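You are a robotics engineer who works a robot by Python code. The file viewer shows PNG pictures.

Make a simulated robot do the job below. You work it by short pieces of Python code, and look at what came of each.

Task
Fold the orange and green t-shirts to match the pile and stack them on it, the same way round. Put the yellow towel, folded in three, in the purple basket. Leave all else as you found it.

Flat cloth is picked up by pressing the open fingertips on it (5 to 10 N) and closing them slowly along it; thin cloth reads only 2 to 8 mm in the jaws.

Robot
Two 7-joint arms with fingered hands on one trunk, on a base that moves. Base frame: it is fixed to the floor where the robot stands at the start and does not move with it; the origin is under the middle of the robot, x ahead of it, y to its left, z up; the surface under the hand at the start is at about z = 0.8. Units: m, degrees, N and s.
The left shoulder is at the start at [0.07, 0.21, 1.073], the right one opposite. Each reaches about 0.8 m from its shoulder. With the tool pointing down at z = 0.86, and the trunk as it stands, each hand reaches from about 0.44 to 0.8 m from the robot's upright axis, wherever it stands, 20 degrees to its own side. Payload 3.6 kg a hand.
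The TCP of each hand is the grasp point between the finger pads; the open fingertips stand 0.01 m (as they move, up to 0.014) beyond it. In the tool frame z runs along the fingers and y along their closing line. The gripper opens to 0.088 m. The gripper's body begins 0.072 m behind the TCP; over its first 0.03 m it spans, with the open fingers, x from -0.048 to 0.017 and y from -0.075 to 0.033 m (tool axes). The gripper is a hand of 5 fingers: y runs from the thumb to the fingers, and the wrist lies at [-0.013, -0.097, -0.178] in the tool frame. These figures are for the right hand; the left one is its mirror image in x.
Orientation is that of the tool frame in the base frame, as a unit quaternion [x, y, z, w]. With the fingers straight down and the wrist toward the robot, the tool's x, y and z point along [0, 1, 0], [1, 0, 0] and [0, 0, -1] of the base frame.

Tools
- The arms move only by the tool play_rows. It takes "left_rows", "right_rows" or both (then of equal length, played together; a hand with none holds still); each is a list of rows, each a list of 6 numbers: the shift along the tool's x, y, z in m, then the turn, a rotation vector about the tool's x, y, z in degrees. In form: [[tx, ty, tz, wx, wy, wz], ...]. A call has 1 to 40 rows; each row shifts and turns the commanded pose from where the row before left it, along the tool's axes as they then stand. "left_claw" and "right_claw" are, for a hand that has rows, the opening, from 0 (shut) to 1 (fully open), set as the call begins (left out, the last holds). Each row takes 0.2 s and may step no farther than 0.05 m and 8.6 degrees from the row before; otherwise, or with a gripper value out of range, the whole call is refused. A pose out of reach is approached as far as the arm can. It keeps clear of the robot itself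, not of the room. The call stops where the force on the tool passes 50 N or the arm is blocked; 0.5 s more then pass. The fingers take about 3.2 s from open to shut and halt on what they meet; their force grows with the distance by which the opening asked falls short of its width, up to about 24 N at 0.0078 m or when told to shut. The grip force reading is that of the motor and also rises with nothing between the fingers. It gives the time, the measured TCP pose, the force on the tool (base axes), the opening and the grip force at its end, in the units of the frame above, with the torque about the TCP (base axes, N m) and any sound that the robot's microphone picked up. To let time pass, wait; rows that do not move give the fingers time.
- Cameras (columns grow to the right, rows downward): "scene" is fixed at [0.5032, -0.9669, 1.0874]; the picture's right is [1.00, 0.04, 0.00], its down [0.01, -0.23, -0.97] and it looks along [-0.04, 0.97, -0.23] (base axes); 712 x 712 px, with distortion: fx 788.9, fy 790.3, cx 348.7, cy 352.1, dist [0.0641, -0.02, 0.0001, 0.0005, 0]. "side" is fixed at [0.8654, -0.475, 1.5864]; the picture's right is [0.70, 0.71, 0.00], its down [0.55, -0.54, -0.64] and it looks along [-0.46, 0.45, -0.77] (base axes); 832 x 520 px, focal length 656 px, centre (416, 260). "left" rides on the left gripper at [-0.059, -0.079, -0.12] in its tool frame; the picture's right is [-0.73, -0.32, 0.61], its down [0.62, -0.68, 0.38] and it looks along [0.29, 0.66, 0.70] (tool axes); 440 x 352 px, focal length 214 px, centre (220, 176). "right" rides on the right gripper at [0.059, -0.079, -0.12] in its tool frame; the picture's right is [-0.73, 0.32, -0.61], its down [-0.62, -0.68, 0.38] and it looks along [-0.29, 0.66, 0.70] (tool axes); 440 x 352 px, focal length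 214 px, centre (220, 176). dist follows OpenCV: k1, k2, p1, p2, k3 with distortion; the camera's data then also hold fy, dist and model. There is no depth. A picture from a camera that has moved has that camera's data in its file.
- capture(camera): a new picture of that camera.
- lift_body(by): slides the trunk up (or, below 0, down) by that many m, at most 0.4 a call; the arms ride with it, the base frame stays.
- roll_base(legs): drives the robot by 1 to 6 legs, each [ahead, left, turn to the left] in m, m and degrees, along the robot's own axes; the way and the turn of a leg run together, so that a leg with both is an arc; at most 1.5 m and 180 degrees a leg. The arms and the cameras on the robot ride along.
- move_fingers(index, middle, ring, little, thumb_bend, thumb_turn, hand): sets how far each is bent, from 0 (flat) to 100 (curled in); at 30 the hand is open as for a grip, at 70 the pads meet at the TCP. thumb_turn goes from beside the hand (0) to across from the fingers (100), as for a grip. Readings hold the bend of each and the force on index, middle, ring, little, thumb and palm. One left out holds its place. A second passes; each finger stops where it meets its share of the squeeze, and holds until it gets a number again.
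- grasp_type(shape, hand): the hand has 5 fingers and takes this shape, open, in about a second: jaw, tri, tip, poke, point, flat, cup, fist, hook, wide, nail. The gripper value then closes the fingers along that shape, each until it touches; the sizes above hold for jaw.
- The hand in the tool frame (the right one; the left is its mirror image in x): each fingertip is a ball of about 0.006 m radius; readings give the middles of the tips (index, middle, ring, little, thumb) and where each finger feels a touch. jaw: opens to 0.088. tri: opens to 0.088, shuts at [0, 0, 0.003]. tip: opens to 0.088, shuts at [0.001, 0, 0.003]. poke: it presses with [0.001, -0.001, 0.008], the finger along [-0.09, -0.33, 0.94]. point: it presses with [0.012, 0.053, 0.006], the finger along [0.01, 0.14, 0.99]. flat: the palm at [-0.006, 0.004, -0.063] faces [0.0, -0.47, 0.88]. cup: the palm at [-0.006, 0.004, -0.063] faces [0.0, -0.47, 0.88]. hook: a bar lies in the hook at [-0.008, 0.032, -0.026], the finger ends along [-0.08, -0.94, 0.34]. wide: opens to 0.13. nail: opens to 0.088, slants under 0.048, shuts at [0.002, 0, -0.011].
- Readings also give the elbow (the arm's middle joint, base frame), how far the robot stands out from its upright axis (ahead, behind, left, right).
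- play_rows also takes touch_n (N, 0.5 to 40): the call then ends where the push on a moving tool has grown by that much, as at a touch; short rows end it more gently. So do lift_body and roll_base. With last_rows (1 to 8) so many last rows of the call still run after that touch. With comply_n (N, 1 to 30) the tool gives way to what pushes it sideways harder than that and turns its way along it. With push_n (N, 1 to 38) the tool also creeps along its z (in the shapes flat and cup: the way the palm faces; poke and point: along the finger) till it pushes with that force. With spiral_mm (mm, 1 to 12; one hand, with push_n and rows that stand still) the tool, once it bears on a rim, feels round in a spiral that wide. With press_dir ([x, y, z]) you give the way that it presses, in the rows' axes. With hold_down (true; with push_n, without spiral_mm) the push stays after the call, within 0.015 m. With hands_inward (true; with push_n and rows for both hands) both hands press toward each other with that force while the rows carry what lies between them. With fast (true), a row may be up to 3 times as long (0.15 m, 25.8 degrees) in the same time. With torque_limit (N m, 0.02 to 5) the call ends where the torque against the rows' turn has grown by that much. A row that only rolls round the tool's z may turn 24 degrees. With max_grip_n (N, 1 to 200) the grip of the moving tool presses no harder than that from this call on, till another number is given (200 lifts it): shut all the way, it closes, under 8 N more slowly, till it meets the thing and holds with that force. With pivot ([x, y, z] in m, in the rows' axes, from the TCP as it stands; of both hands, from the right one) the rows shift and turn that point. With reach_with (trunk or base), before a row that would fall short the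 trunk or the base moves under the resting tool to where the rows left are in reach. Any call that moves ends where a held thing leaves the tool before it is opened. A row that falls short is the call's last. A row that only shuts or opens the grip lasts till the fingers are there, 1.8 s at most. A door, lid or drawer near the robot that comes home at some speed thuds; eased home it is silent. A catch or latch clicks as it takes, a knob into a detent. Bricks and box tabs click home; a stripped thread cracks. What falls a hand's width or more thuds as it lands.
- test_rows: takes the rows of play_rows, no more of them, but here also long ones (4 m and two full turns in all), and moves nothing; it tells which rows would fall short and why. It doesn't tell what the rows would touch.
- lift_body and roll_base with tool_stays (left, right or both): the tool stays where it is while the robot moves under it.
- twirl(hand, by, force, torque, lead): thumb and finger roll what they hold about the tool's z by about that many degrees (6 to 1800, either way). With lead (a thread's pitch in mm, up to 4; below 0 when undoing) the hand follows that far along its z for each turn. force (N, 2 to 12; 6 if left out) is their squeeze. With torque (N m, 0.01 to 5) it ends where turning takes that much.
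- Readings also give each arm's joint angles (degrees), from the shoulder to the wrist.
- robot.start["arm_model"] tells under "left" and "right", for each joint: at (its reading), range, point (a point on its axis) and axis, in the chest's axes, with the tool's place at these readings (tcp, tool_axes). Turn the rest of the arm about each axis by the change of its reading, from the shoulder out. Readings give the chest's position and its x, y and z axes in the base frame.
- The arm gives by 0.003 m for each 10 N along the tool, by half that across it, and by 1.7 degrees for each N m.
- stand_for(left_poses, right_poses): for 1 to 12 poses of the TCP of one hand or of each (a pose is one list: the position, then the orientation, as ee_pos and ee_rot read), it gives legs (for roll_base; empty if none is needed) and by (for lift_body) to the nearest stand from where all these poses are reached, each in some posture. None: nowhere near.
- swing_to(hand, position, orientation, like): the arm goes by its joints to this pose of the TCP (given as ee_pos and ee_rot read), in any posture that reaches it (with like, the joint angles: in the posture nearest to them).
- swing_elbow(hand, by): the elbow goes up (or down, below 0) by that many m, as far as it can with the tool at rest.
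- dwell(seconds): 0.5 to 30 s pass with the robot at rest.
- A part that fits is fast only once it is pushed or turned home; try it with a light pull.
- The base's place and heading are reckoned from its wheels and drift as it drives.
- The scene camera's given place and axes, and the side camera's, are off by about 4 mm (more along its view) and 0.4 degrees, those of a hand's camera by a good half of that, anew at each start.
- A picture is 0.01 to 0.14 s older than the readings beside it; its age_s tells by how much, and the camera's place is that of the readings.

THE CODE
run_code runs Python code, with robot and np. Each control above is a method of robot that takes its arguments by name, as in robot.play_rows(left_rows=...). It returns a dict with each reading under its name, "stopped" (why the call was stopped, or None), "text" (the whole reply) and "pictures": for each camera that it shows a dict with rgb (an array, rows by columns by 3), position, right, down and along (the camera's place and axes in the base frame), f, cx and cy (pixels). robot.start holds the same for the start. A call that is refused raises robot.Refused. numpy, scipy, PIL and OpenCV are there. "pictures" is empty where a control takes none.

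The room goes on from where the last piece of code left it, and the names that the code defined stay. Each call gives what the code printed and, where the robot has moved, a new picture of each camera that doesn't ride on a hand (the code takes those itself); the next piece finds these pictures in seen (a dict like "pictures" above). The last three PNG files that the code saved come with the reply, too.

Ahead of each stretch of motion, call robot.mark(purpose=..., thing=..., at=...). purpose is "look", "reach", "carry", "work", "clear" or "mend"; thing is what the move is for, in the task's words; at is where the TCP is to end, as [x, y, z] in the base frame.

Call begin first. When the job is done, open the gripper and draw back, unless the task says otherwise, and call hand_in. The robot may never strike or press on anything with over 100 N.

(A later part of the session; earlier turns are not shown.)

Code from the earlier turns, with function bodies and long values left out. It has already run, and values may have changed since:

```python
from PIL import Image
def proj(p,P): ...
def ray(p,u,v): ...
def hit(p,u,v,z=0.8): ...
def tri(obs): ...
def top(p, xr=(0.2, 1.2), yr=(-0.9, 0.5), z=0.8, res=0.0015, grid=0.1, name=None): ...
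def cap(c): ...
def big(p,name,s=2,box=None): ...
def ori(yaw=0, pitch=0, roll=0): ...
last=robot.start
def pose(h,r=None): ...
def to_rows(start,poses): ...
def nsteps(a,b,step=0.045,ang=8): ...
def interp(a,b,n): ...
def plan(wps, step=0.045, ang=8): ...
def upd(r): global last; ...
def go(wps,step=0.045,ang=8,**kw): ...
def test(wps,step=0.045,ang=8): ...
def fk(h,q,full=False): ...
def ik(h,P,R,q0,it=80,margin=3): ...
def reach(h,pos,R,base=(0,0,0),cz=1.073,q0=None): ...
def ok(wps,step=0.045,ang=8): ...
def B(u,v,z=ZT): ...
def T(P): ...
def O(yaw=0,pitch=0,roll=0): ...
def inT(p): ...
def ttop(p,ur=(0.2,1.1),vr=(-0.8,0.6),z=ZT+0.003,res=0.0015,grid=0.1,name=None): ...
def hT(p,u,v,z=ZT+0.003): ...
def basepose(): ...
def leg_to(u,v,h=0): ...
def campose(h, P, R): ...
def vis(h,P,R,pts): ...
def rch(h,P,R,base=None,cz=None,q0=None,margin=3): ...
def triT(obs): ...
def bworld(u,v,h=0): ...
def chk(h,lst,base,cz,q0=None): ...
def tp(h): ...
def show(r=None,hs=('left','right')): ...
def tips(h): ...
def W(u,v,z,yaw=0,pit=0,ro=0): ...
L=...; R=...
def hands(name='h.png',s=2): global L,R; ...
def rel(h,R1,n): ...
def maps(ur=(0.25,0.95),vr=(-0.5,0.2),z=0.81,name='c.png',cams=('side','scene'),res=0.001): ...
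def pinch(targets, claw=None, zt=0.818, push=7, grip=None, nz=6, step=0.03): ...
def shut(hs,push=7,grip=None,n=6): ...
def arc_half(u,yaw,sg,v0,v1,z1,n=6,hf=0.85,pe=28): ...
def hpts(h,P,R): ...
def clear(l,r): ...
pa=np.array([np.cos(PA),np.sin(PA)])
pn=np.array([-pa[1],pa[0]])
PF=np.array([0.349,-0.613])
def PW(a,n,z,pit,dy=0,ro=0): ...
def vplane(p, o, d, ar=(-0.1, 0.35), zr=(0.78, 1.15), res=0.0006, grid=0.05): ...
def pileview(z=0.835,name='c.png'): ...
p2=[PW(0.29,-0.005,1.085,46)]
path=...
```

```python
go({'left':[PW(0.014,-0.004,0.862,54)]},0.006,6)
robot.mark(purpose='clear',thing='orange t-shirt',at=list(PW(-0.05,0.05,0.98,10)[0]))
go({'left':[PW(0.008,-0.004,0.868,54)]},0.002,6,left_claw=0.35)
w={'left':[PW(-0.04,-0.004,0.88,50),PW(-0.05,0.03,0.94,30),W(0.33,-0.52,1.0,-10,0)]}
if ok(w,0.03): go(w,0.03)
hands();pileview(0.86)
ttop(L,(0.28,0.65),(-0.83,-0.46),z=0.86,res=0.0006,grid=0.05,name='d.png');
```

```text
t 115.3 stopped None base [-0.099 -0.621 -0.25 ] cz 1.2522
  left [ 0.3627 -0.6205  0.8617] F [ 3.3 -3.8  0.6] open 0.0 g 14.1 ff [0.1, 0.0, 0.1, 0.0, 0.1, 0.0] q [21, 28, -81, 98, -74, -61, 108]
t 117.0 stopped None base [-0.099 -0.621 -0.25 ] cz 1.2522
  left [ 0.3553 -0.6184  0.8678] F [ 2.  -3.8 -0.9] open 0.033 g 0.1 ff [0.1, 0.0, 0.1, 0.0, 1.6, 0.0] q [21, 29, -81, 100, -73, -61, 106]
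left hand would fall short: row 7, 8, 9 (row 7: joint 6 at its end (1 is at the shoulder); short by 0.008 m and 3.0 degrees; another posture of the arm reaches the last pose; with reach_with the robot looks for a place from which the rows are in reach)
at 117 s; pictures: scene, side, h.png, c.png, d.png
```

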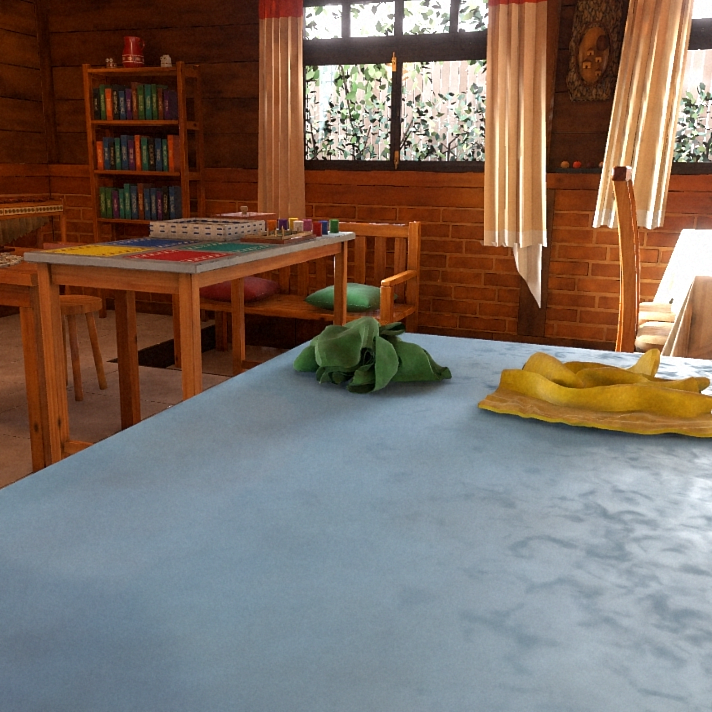

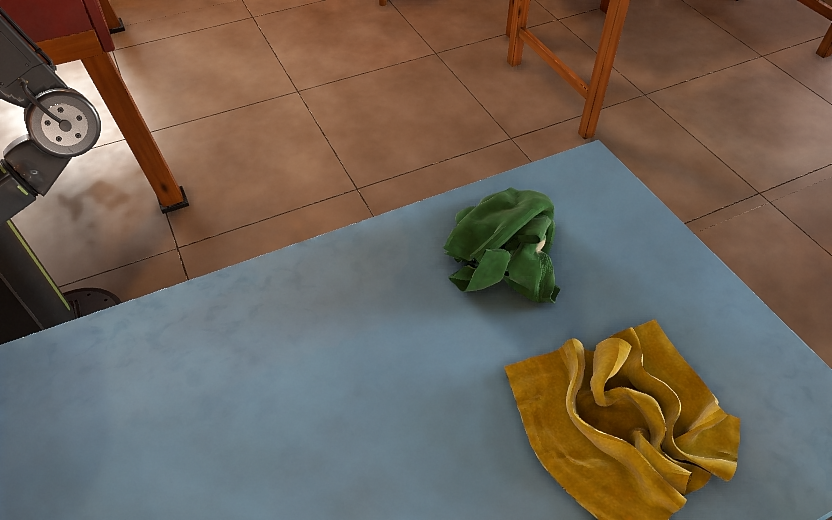

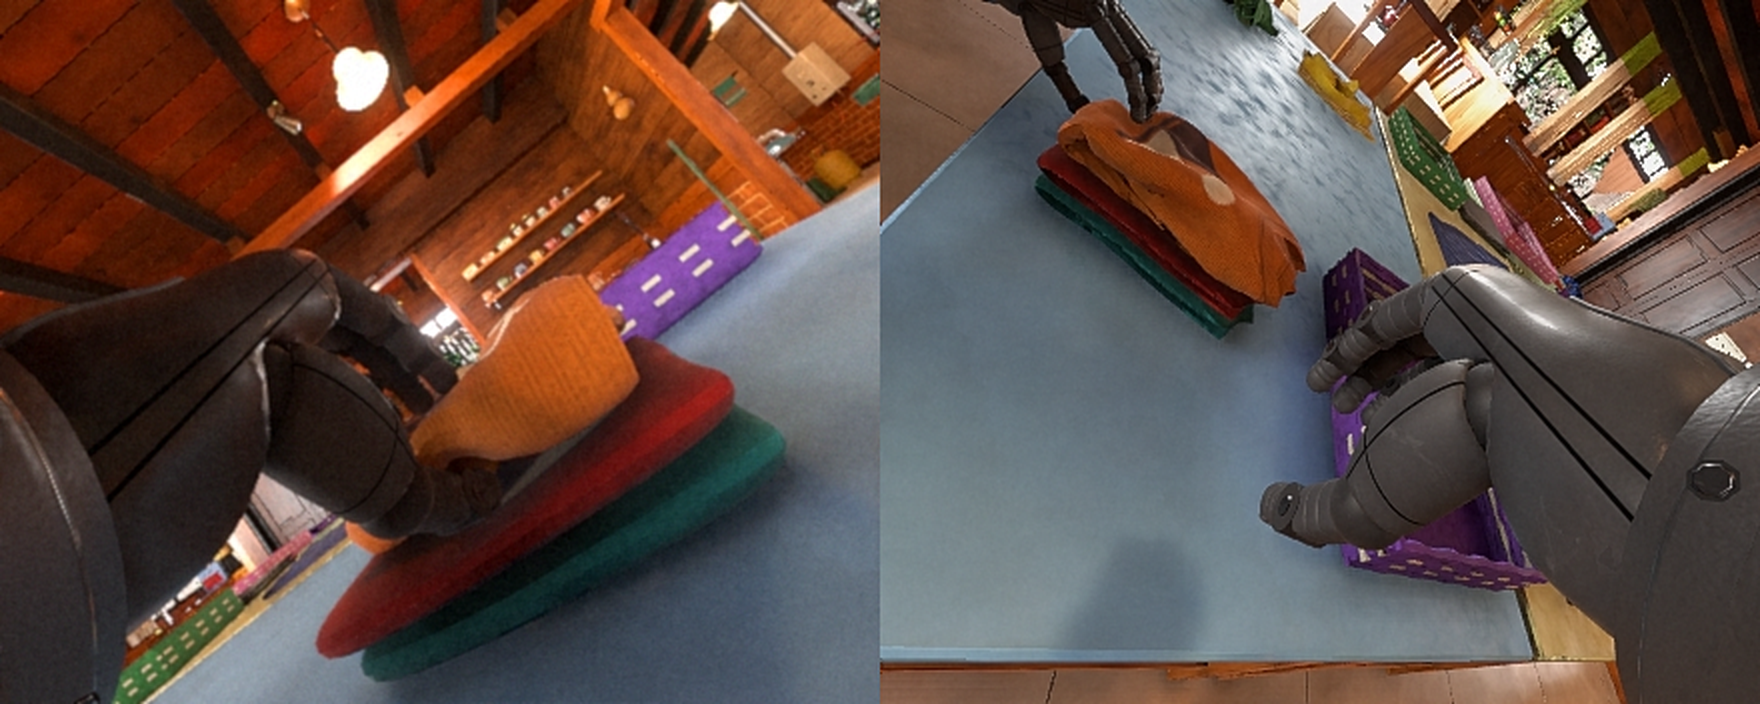

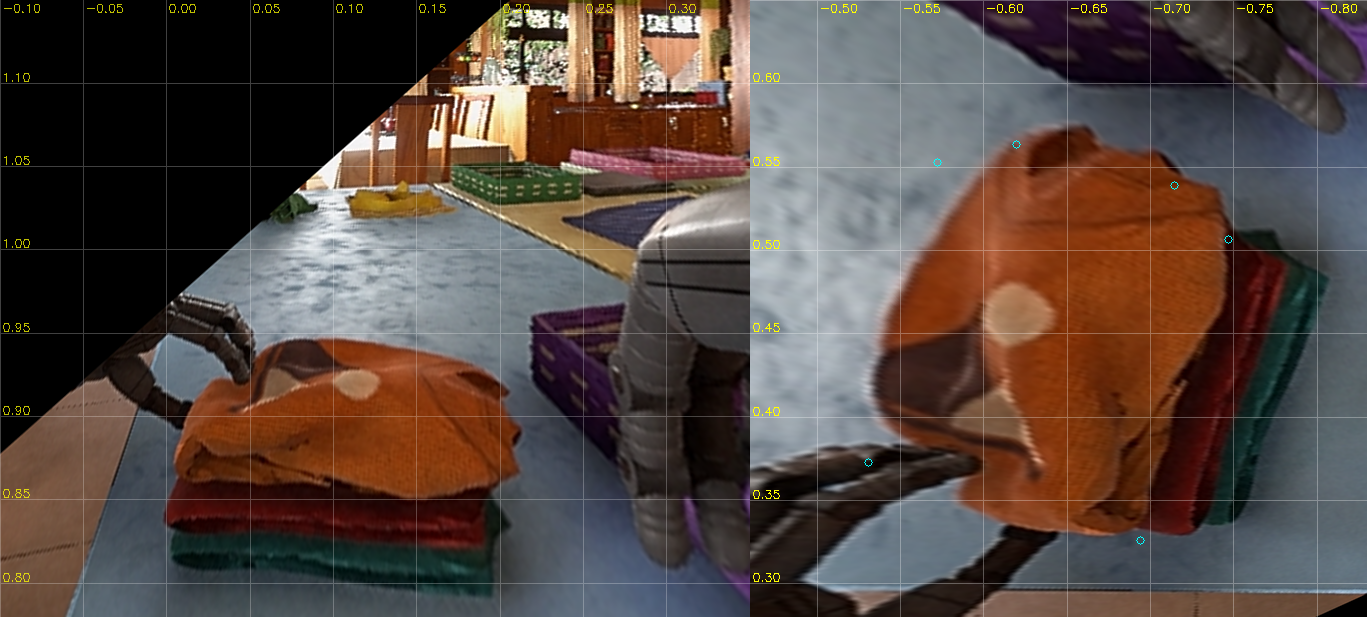

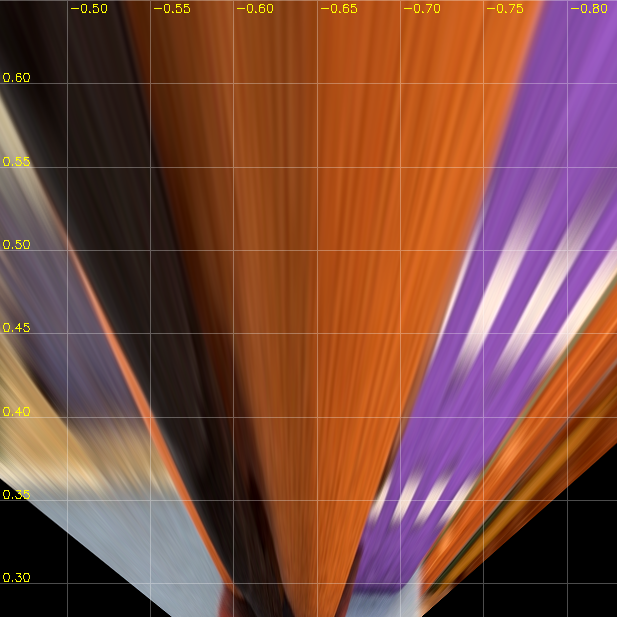

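```python
for cand in [W(0.35,-0.54,0.99,-25,3),W(0.37,-0.53,0.98,-30,3),W(0.38,-0.52,0.97,-35,3)]:
    w={'left':[PW(-0.004,-0.004,0.879,54),PW(-0.035,-0.004,0.893,48),PW(-0.02,0.035,0.95,25,-5),cand]}
    if ok(w,0.03):
        go(w,0.03);break
hands();pileview(0.86)
ttop(L,(0.28,0.65),(-0.83,-0.46),z=0.86,res=0.0006,grid=0.05,name='d.png');
```

```text
t 119.4 stopped None base [-0.099 -0.621 -0.25 ] cz 1.2521
  left [ 0.3491 -0.5399  0.9903] F [-0.  -0.9 -1.1] open 0.0317 g 0.0 ff [0.0, 0.0, 0.0, 0.0, 0.1, 0.0] q [53, 47, -69, 131, 35, -75, 54]
at 119 s; pictures: scene, side, h.png, c.png, d.png
```

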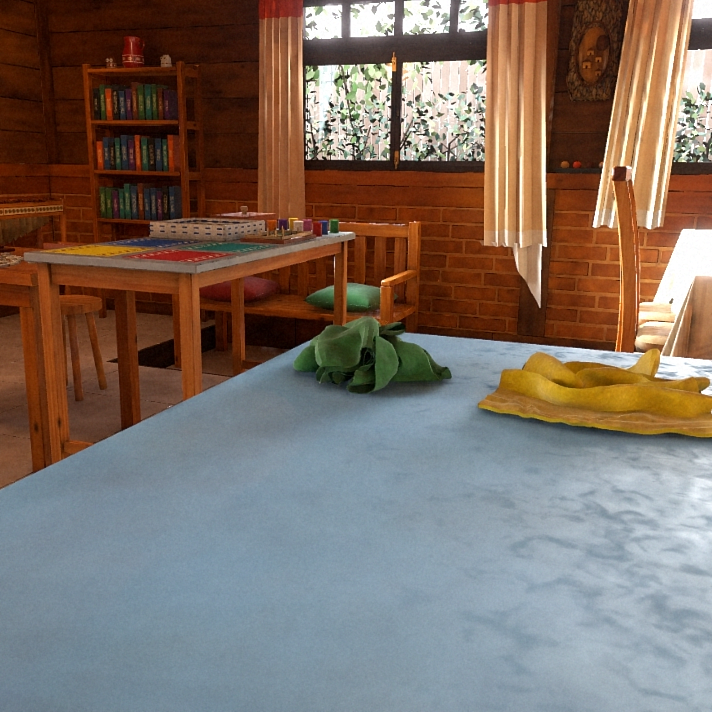

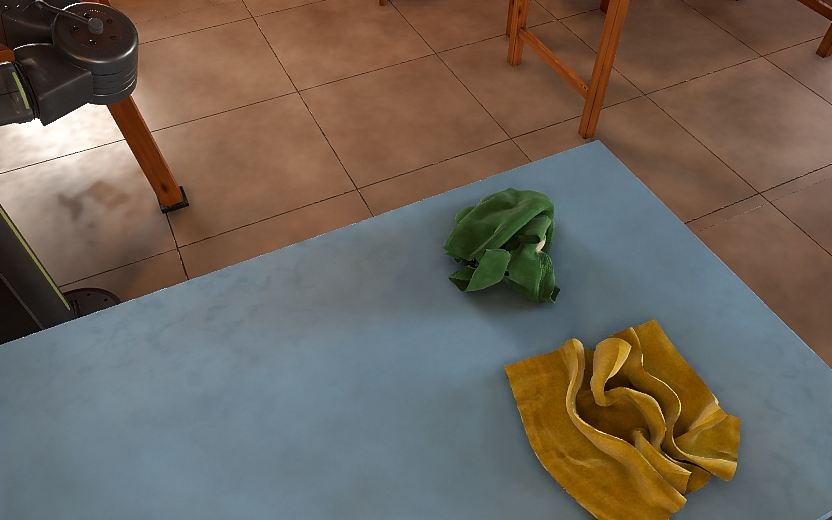

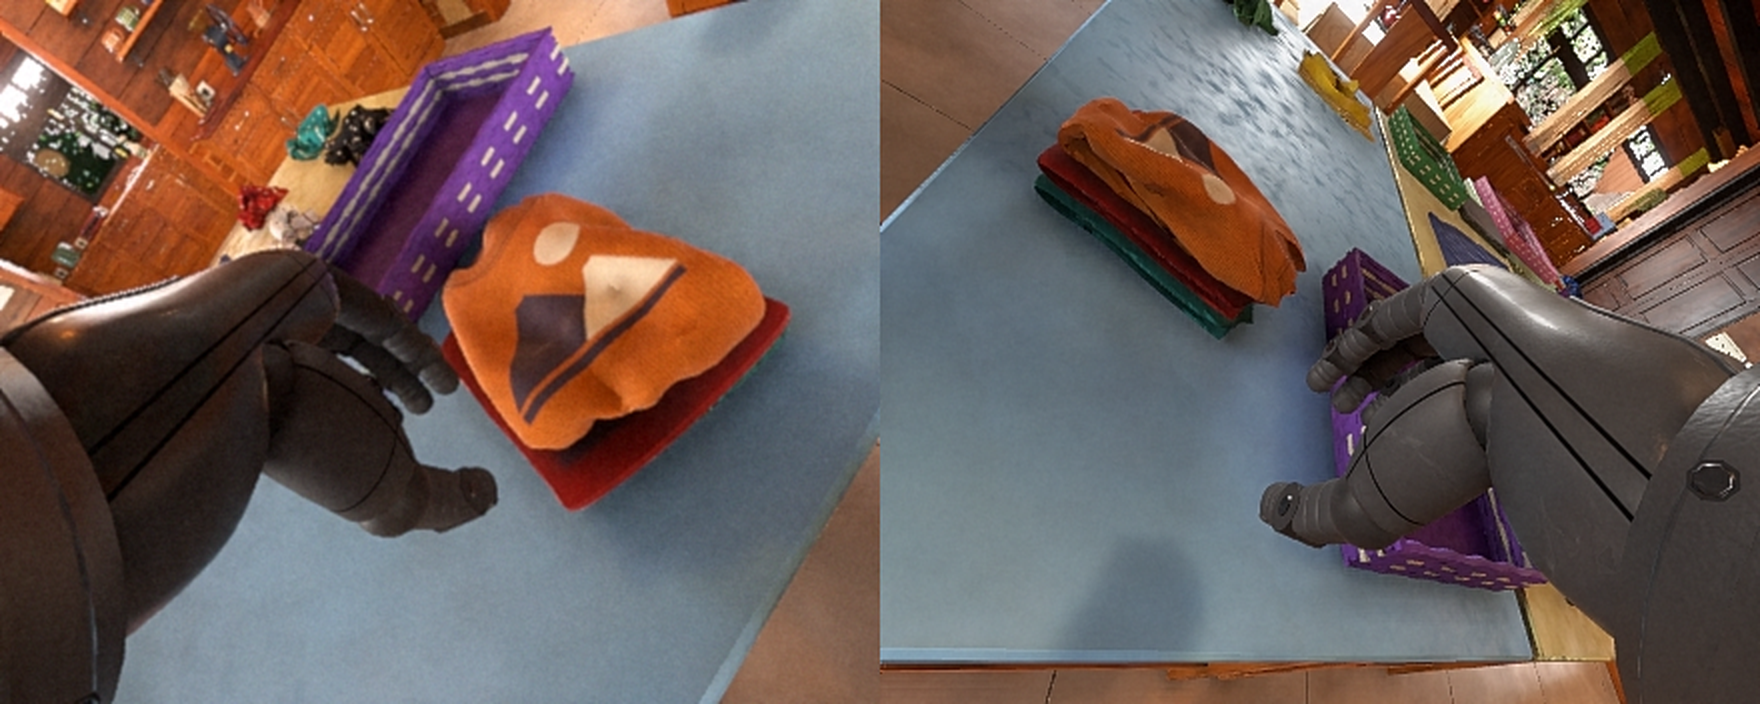

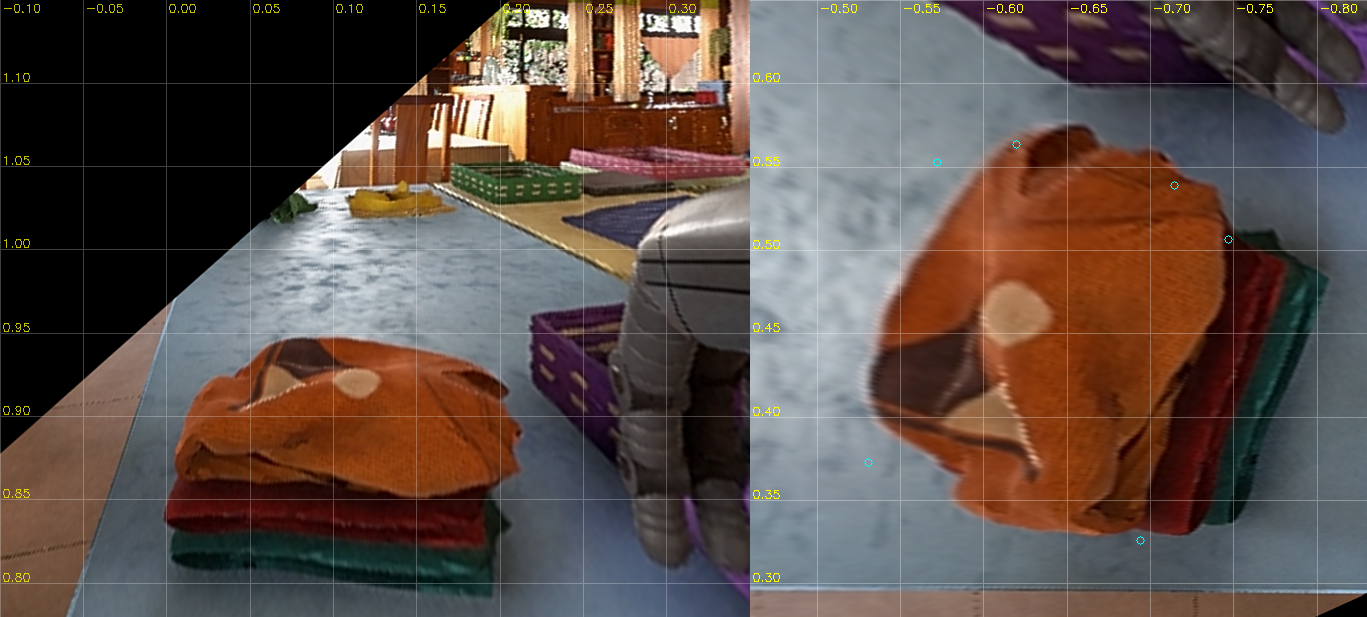

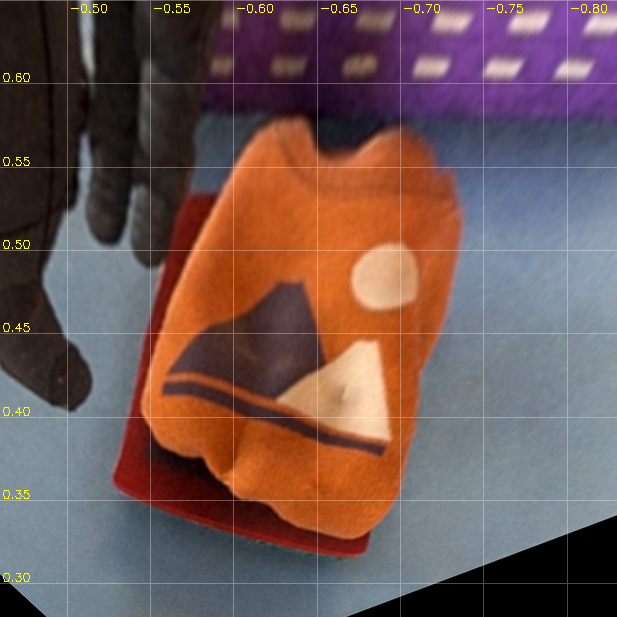

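```python
def inP(X): 
    d=np.array(X[:2])-PF;return np.round([d@pa,d@pn,X[2]],4)
for nm,l,r in [('sun',(556,243),(1218,190)),('tri right corner',(677,259),(1139,141)),('dark top',(584,295),(1203,158)),('red R corner',(790,305),(1038,161))]:
    X,e=triT([(L,l[0]/2,l[1]/2),(R,(r[0]-880)/2,r[1]/2)]);print(nm,inP(X),e)
big(L,'a.png',5,(200,80,410,270));big(R,'b.png',7,(65,35,225,180))
```

```text
sun [ 0.1133 -0.0327  0.8914] [0.0005 0.0005]
tri right corner [ 0.0416 -0.0566  0.889 ] [0.0056 0.0056]
dark top [ 0.0793 -0.0119  0.8871] [0.0097 0.0097]
red R corner [-0.0023 -0.0818  0.8359] [0.0006 0.0006]
at 119 s; pictures: a.png, b.png
```

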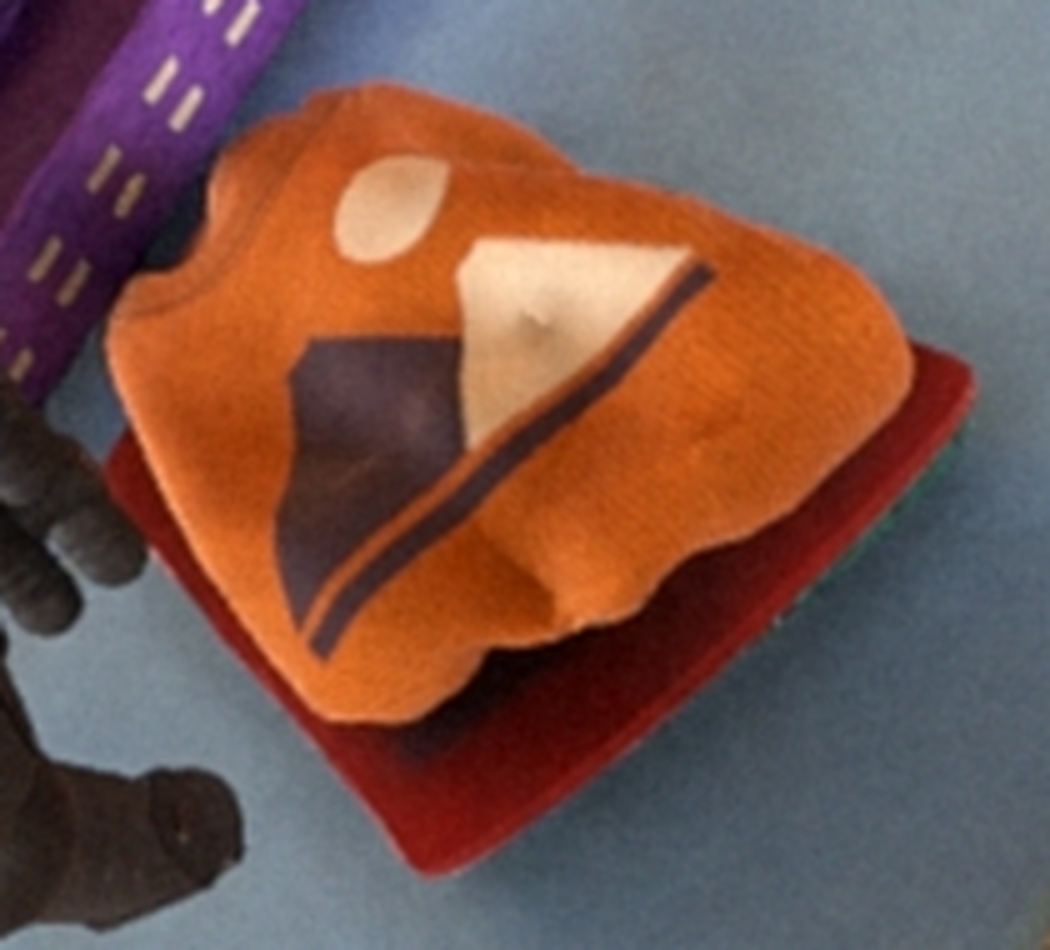

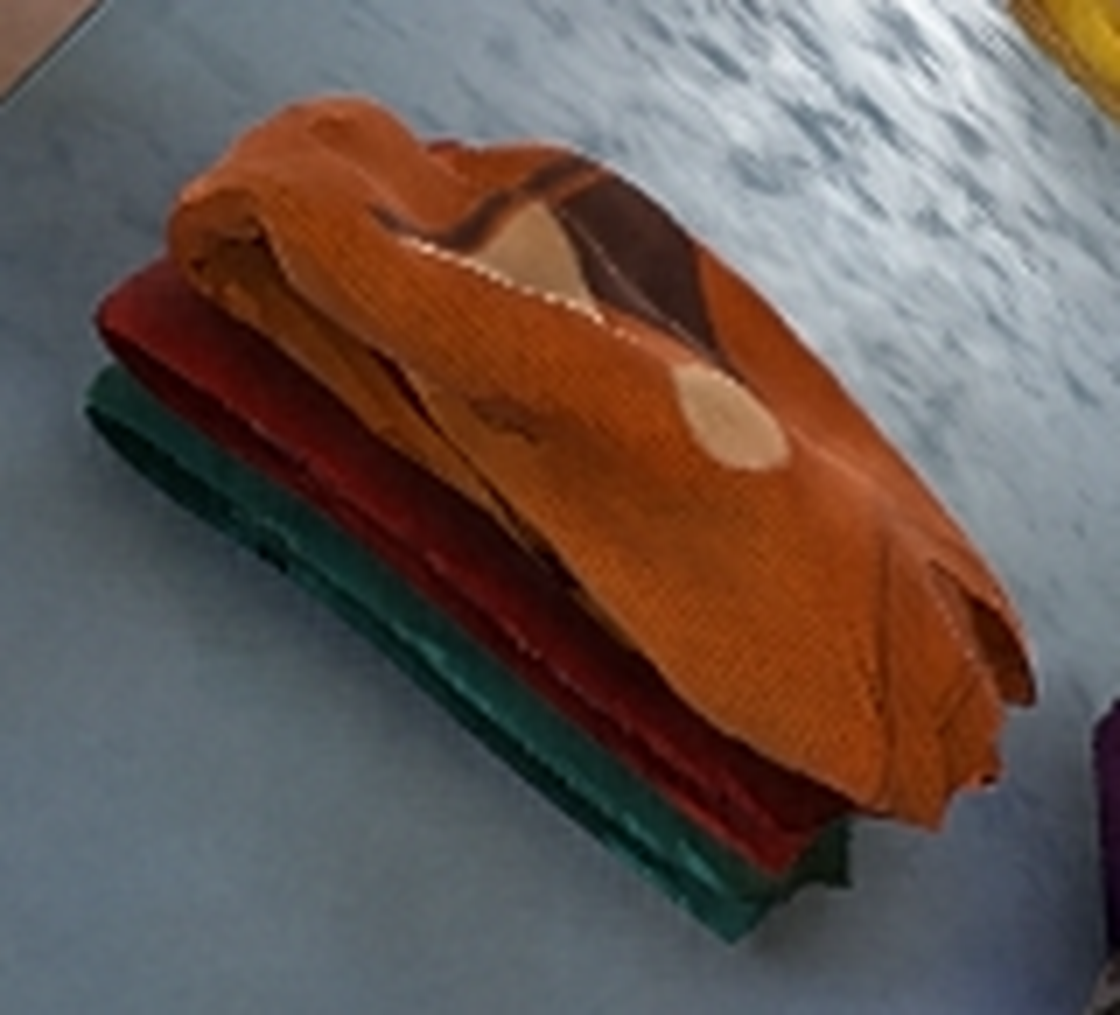

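```python
wl=[PW(-0.02,0.07,0.92,40,-20),PW(-0.005,0.06,0.872,50,-20),PW(0.052,0.052,0.868,50,-20)]
wr=[PW(-0.05,-0.10,0.93,40,28),PW(-0.035,-0.06,0.872,50,20),PW(0.026,-0.052,0.868,50,20)]
print([clear(a,b) for a,b in zip(wl,wr)])
hl=[PW(0.07,0.062,0.93,48,-20),PW(0.14,0.062,1.02,44,-20),PW(0.27,0.062,1.08,42,-20)]
hr=[PW(0.06,-0.062,0.93,48,20),PW(0.135,-0.062,1.02,44,20),PW(0.27,-0.062,1.08,42,20)]
print([clear(a,b) for a,b in zip(hl,hr)])
if ok({'left':wl+hl,'right':wr+hr}):
    robot.mark(purpose='mend',thing='orange t-shirt, pleated on the pile',at=list(wl[-1][0]))
    go({'left':wl[:2],'right':wr[:2]},0.04,left_claw=0.58,right_claw=0.58)
    print(tips('left'),tips('right'))
    hands()
```

```text
[0.133, 0.067, 0.05]
[0.067, 0.065, 0.064]
t 122.3 stopped None base [-0.099 -0.621 -0.25 ] cz 1.2525
  left [ 0.3582 -0.5534  0.8711] F [ 1.4 -4.2 -1.7] open 0.0506 g 0.2 ff [0.0, 0.0, 0.0, 0.0, 0.1, 0.0] q [-13, 19, -20, 105, -74, 11, 86]
  right [ 0.2992 -0.6613  0.8718] F [-0.9 -2.9  1.4] open 0.0513 g 0.0 ff [0.0, 0.0, 0.1, 0.1, 0.1, 0.0] q [-23, 9, -36, 110, -98, -31, 94]
[[ 0.3737 -0.5705  0.893 ]
 [ 0.381  -0.5594  0.8928]
 [ 0.3874 -0.546   0.896 ]
 [ 0.3906 -0.5316  0.9037]
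 [ 0.342  -0.5422  0.8442]] [[ 0.3215 -0.6546  0.8931]
 [ 0.3227 -0.6685  0.8945]
 [ 0.3213 -0.6827  0.8963]
 [ 0.3165 -0.696   0.9039]
 [ 0.2804 -0.6636  0.8464]]
at 122 s; pictures: scene, side, h.png
```

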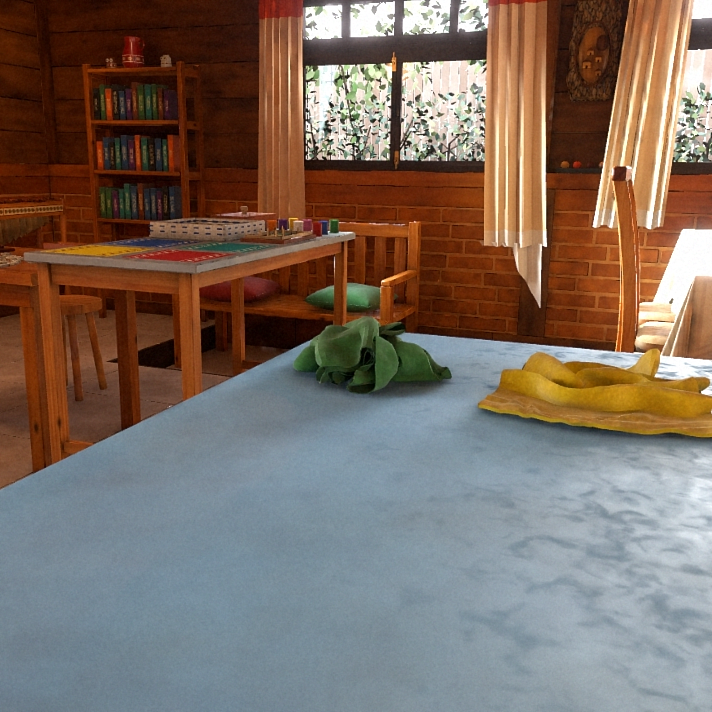

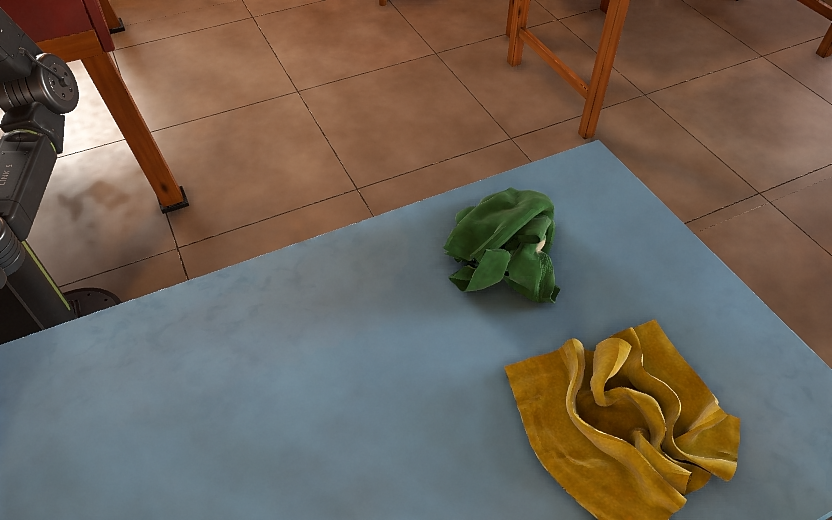

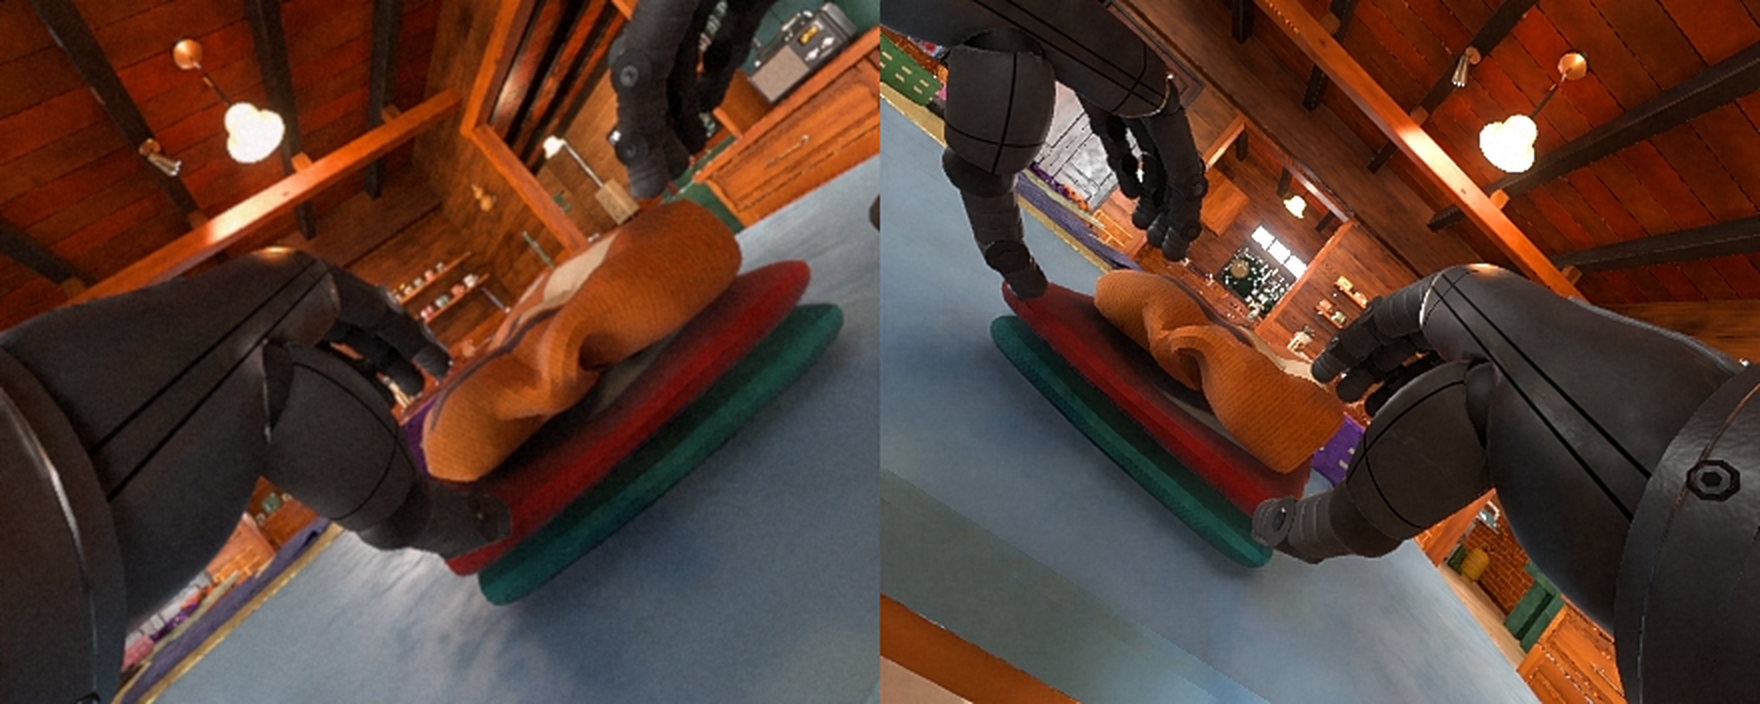

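```python
def LR(l,r):
    X,e=triT([(L,l[0]/2,l[1]/2),(R,(r[0]-880)/2,r[1]/2)]);return X,e
for nm,l,r in [('oL',(455,478),(1097,305)),('oR',(738,262),(1288,471)),('mid dent',(585,340),(1178,352)),('redR',(808,265),(1292,508)),('tealL',(484,598),(991,326)),('tealR',(842,312),(1262,566))]:
    X,e=LR(l,r);print(nm,inP(X),e)
print(inP(tips('left')[4]),inP(tips('right')[4]))
a=vplane(L,PF+0.005*pa,-pn,ar=(-0.13,0.13),zr=(0.79,0.93),res=0.0004,grid=0.02);b=vplane(R,PF+0.005*pa,-pn,ar=(-0.13,0.13),zr=(0.79,0.93),res=0.0004,grid=0.02)
Image.fromarray(np.vstack([a,b])).save('c.png')
```

```text
oL [0.0519 0.0761 0.8443] [0.0031 0.0031]
oR [ 6.000e-04 -6.490e-02  8.497e-01] [0.0006 0.0006]
mid dent [-0.0097  0.0035  0.8632] [0.0035 0.0035]
redR [-0.011  -0.0748  0.8387] [0.0022 0.0022]
tealL [0.0237 0.0954 0.8061] [0.0017 0.0017]
tealR [-2.000e-04 -8.190e-02  8.111e-01] [0.0001 0.0001]
[-0.0246  0.0667  0.8442] [-0.0536 -0.0663  0.8464]
at 122 s; pictures: c.png
```

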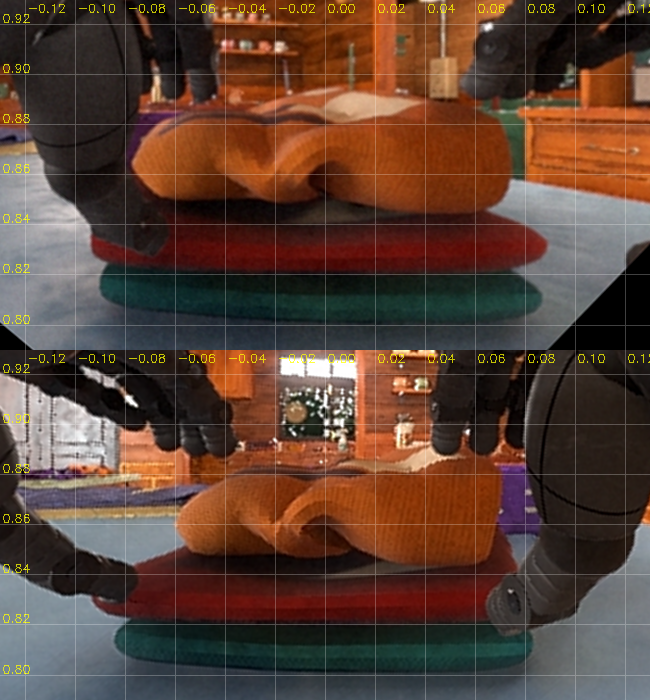

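```python
go({'left':[PW(0.02,0.058,0.875,50,-20),PW(0.058,0.054,0.872,50,-20)],'right':[PW(-0.005,-0.052,0.875,50,20),PW(0.028,-0.047,0.872,50,20)]},0.015)
hands('h0.png')
go({'left':[PW(0.06,0.054,0.859,50,-20)],'right':[PW(0.03,-0.047,0.859,50,20)]},0.0016,left_claw=0,right_claw=0,max_grip_n=12)
hands()
```

```text
t 124.7 stopped None base [-0.099 -0.621 -0.25 ] cz 1.2526
  left [ 0.4199 -0.5741  0.8728] F [ 0.8 -2.4 -0.3] open 0.0506 g 0.0 ff [0.0, 0.0, 0.1, 0.0, 1.2, 0.1] q [-1, 17, -24, 95, -77, 9, 91]
  right [ 0.3654 -0.666   0.8717] F [-1.  -2.9  1.8] open 0.0513 g 0.1 ff [0.1, 0.0, 0.0, 0.1, 0.7, 0.1] q [-9, 13, -40, 104, -83, -35, 89]
t 127.9 stopped None base [-0.099 -0.621 -0.25 ] cz 1.2526
  left [ 0.4203 -0.5779  0.8586] F [ 1.3 -3.6 -1.6] open 0.0 g 2.6 ff [0.1, 0.1, 0.0, 0.1, 0.1, 0.0] q [-2, 11, -19, 92, -74, 15, 83]
  right [ 0.3658 -0.6672  0.8596] F [ 0.3 -2.7  4.2] open 0.0 g 8.4 ff [0.0, 0.1, 0.0, 0.1, 1.8, 0.1] q [-8, 13, -40, 101, -86, -36, 93]
at 129 s; pictures: scene, side, h0.png, h.png
```

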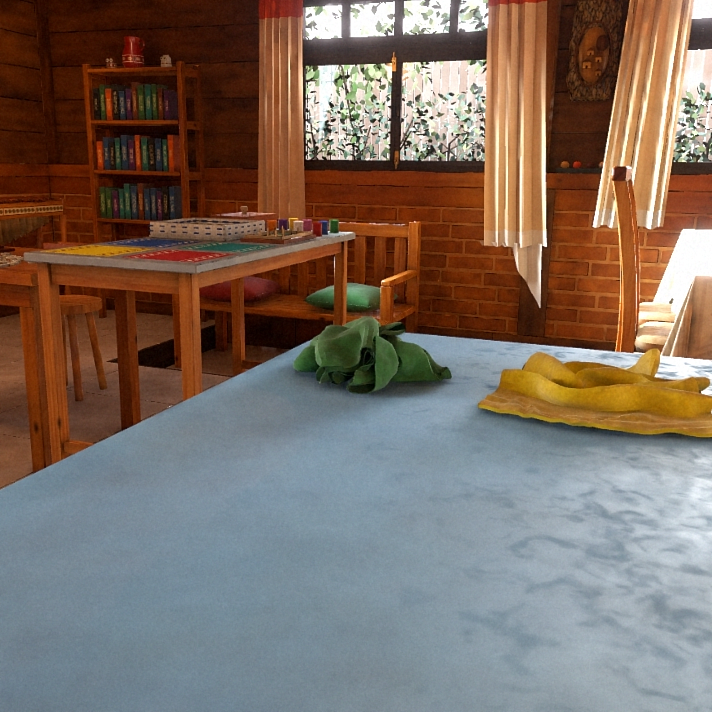

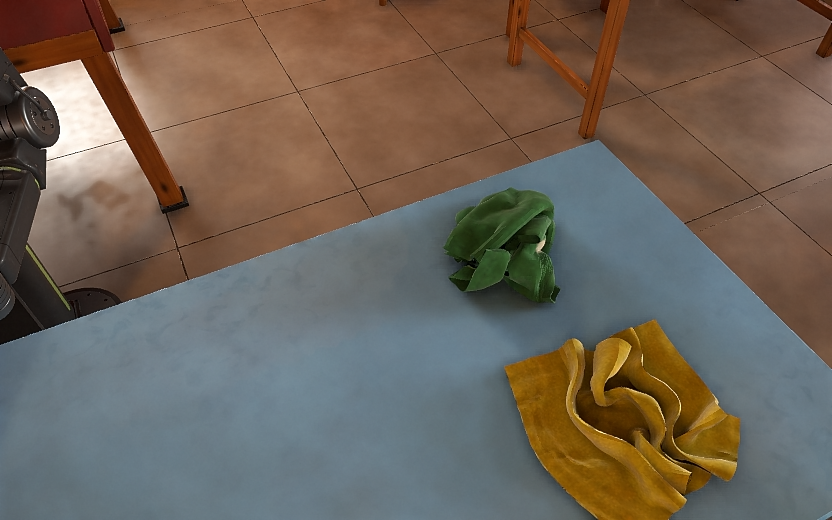

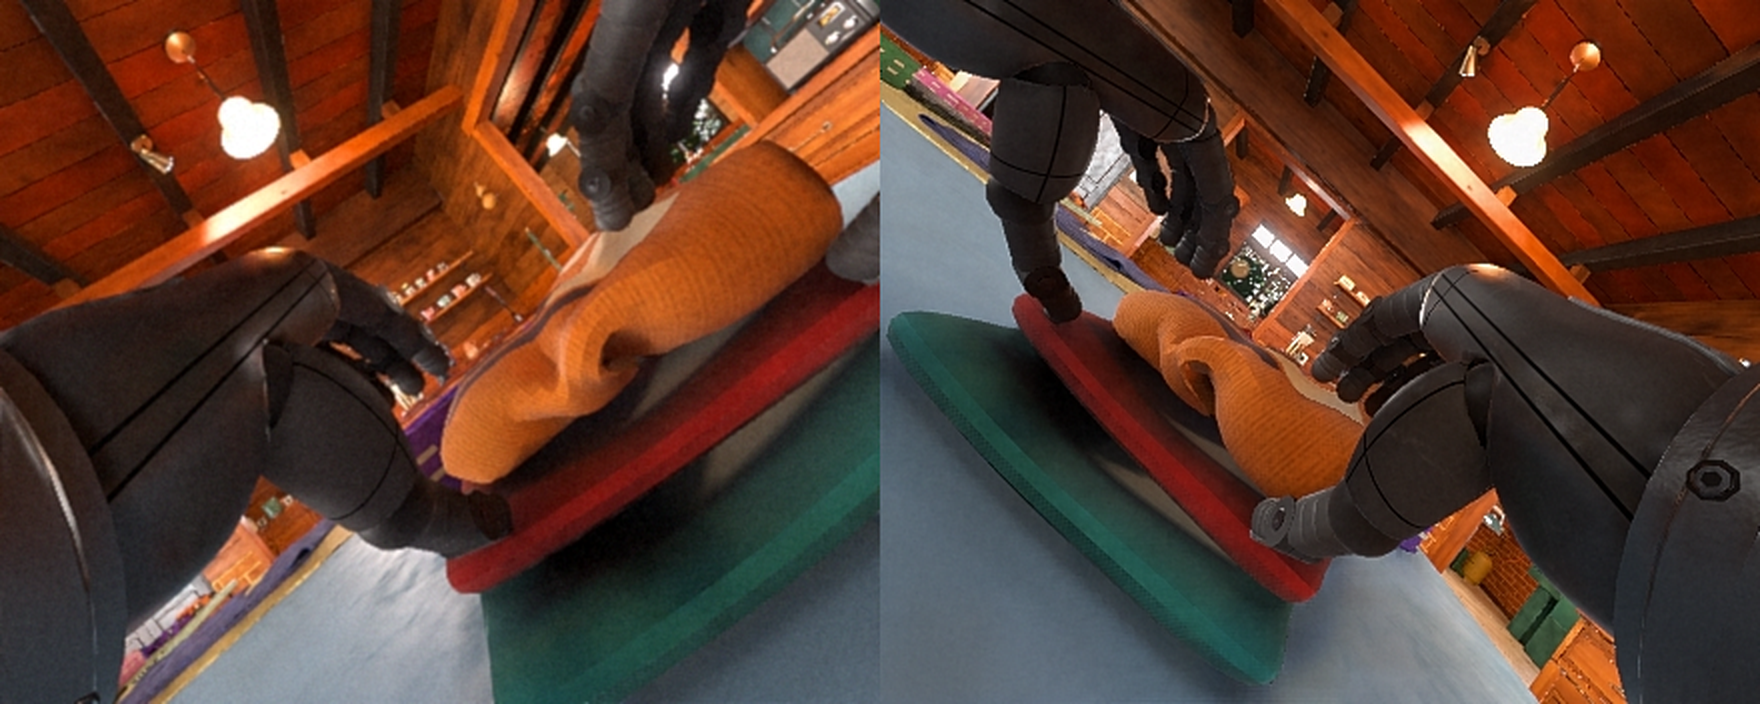

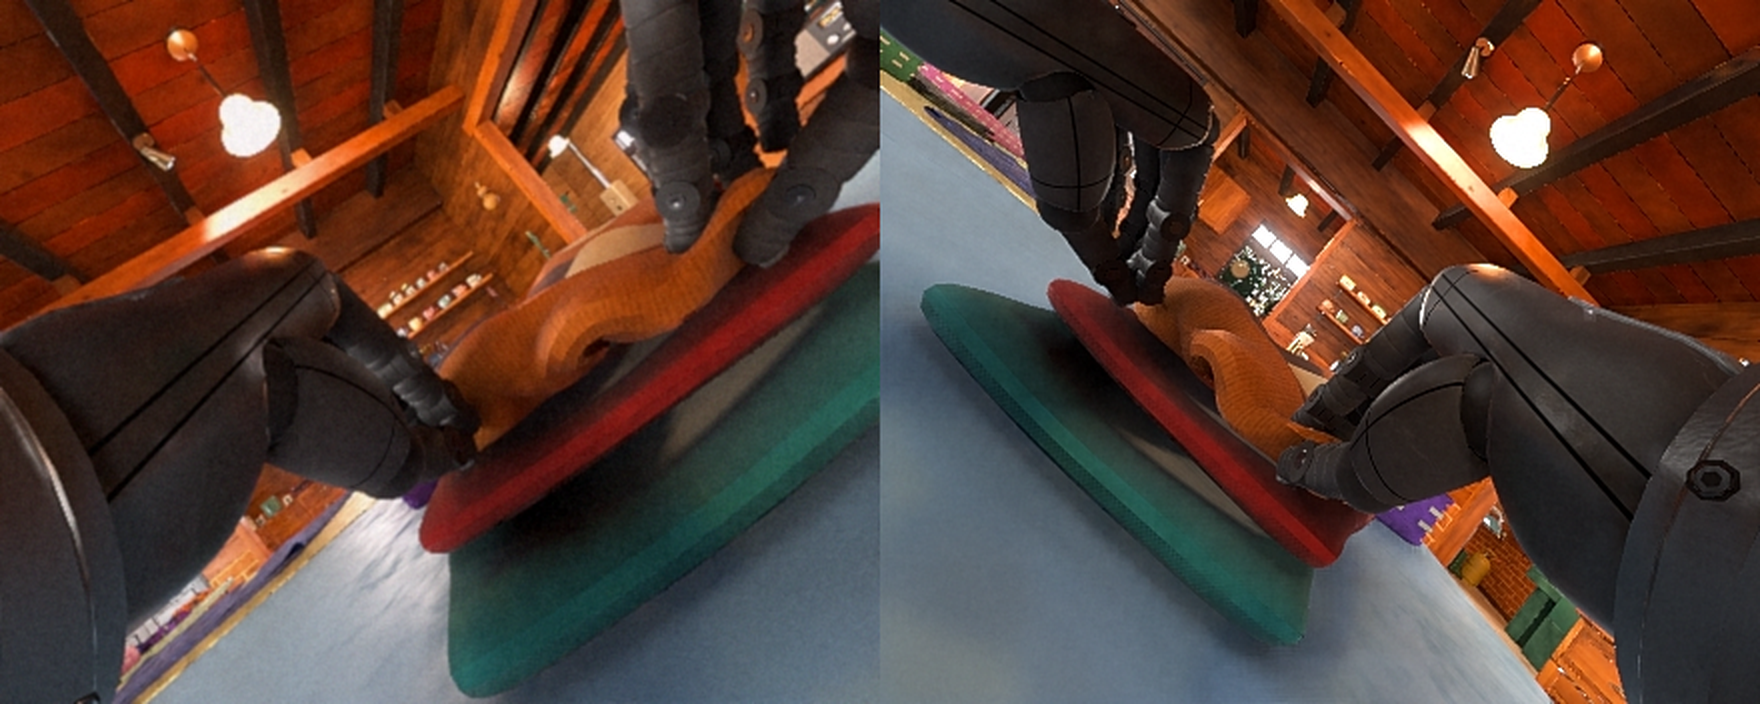

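```python
print(last['text'])
for nm,l,r in [('redL',(424,545),(1050,287)),('tealL',(453,690),(923,292))]:
    X,e=LR(l,r);print(nm,inP(X),e)
print('redR',inP(hT(R,(1335-880)/2,560/2,0.832)),'tealR',inP(hT(R,(1300-880)/2,640/2,0.811)))
print(inP(tips('left')[4]),inP(tips('right')[4]))
big(L,'a.png',3.5,(150,60,440,352));big(R,'b.png',3.5,(0,60,290,352))
```

```text
t: 127.9
left_ee_pos: [0.2122, -0.6823, 0.8586]
left_ee_rot: [0.858, 0.286, 0.134, 0.404]
left_wrist_force: [0.1, -3.8, -1.6]
left_torque: [-0.1, -0.1, 0.26]
left_opening: 0.0
left_gripper_force: 2.6
left_shape: jaw
left_bend: [70.0, 71.0, 71.0, 71.0, 70.0, 100.0]
left_finger forces: [0.1, 0.1, 0.0, 0.1, 0.1, 0.0]
left_fingertips: [[-0.005, 0.0008, 0.0032], [0.0093, 0.0002, 0.0027], [0.0234, 0.0024, 0.0001], [0.0362, 0.0039, -0.0098], [0.0005, -0.0061, 0.0017]]
left_joint angles: [-2.4, 11.0, -19.1, 91.5, -73.8, 15.0, 82.6]
left_elbow: [-0.127, -0.3411, 0.949]
right_ee_pos: [0.1319, -0.7494, 0.8596]
right_ee_rot: [0.71, 0.563, 0.26, 0.334]
right_wrist_force: [-0.6, -2.7, 4.2]
right_torque: [0.07, 0.05, 0.36]
right_opening: 0.0
right_gripper_force: 8.4
right_shape: jaw
right_bend: [66.0, 69.0, 71.0, 72.0, 68.0, 100.0]
right_finger forces: [0.0, 0.1, 0.0, 0.1, 1.8, 0.1]
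right_fingertips: [[0.0045, 0.0048, 0.0046], [-0.0092, 0.0054, 0.0049], [-0.0238, 0.0009, 0.0013], [-0.036, 0.0001, -0.0099], [0.0014, -0.0122, 0.0032]]
right_touch: [-, -, -, -, [0.0034, -0.0147, 0.0112]]
right_joint angles: [-8.4, 13.3, -40.1, 100.8, -86.4, -35.6, 92.8]
right_elbow: [-0.333, -0.822, 0.95]
left joints allow a turn about the tool's z of: [270.0, -90.0]
right joints allow a turn about the tool's z of: [50.0, -250.0]
trunk travel left (down, up): [-0.788, 0.152]
robot x, y, heading: [-0.2931, -0.5564, -19.0]
stands out: [0.54, 0.27, 0.32, 0.33]
chest position: [-0.2909, -0.5591, 1.2526]
chest axes: [[0.9449, -0.3274, -0.0011], [0.3274, 0.9449, 0.0001], [0.001, -0.0004, 1.0]]
redL [0.0785 0.0899 0.8292] [0.0016 0.0016]
tealL [0.0345 0.0973 0.8058] [0.0003 0.0003]
redR [ 0.028 -0.083  0.832] tealR [ 0.0132 -0.0859  0.811 ]
[0.0578 0.0533 0.8528] [ 0.0244 -0.0488  0.8482]
at 129 s; pictures: a.png, b.png
```

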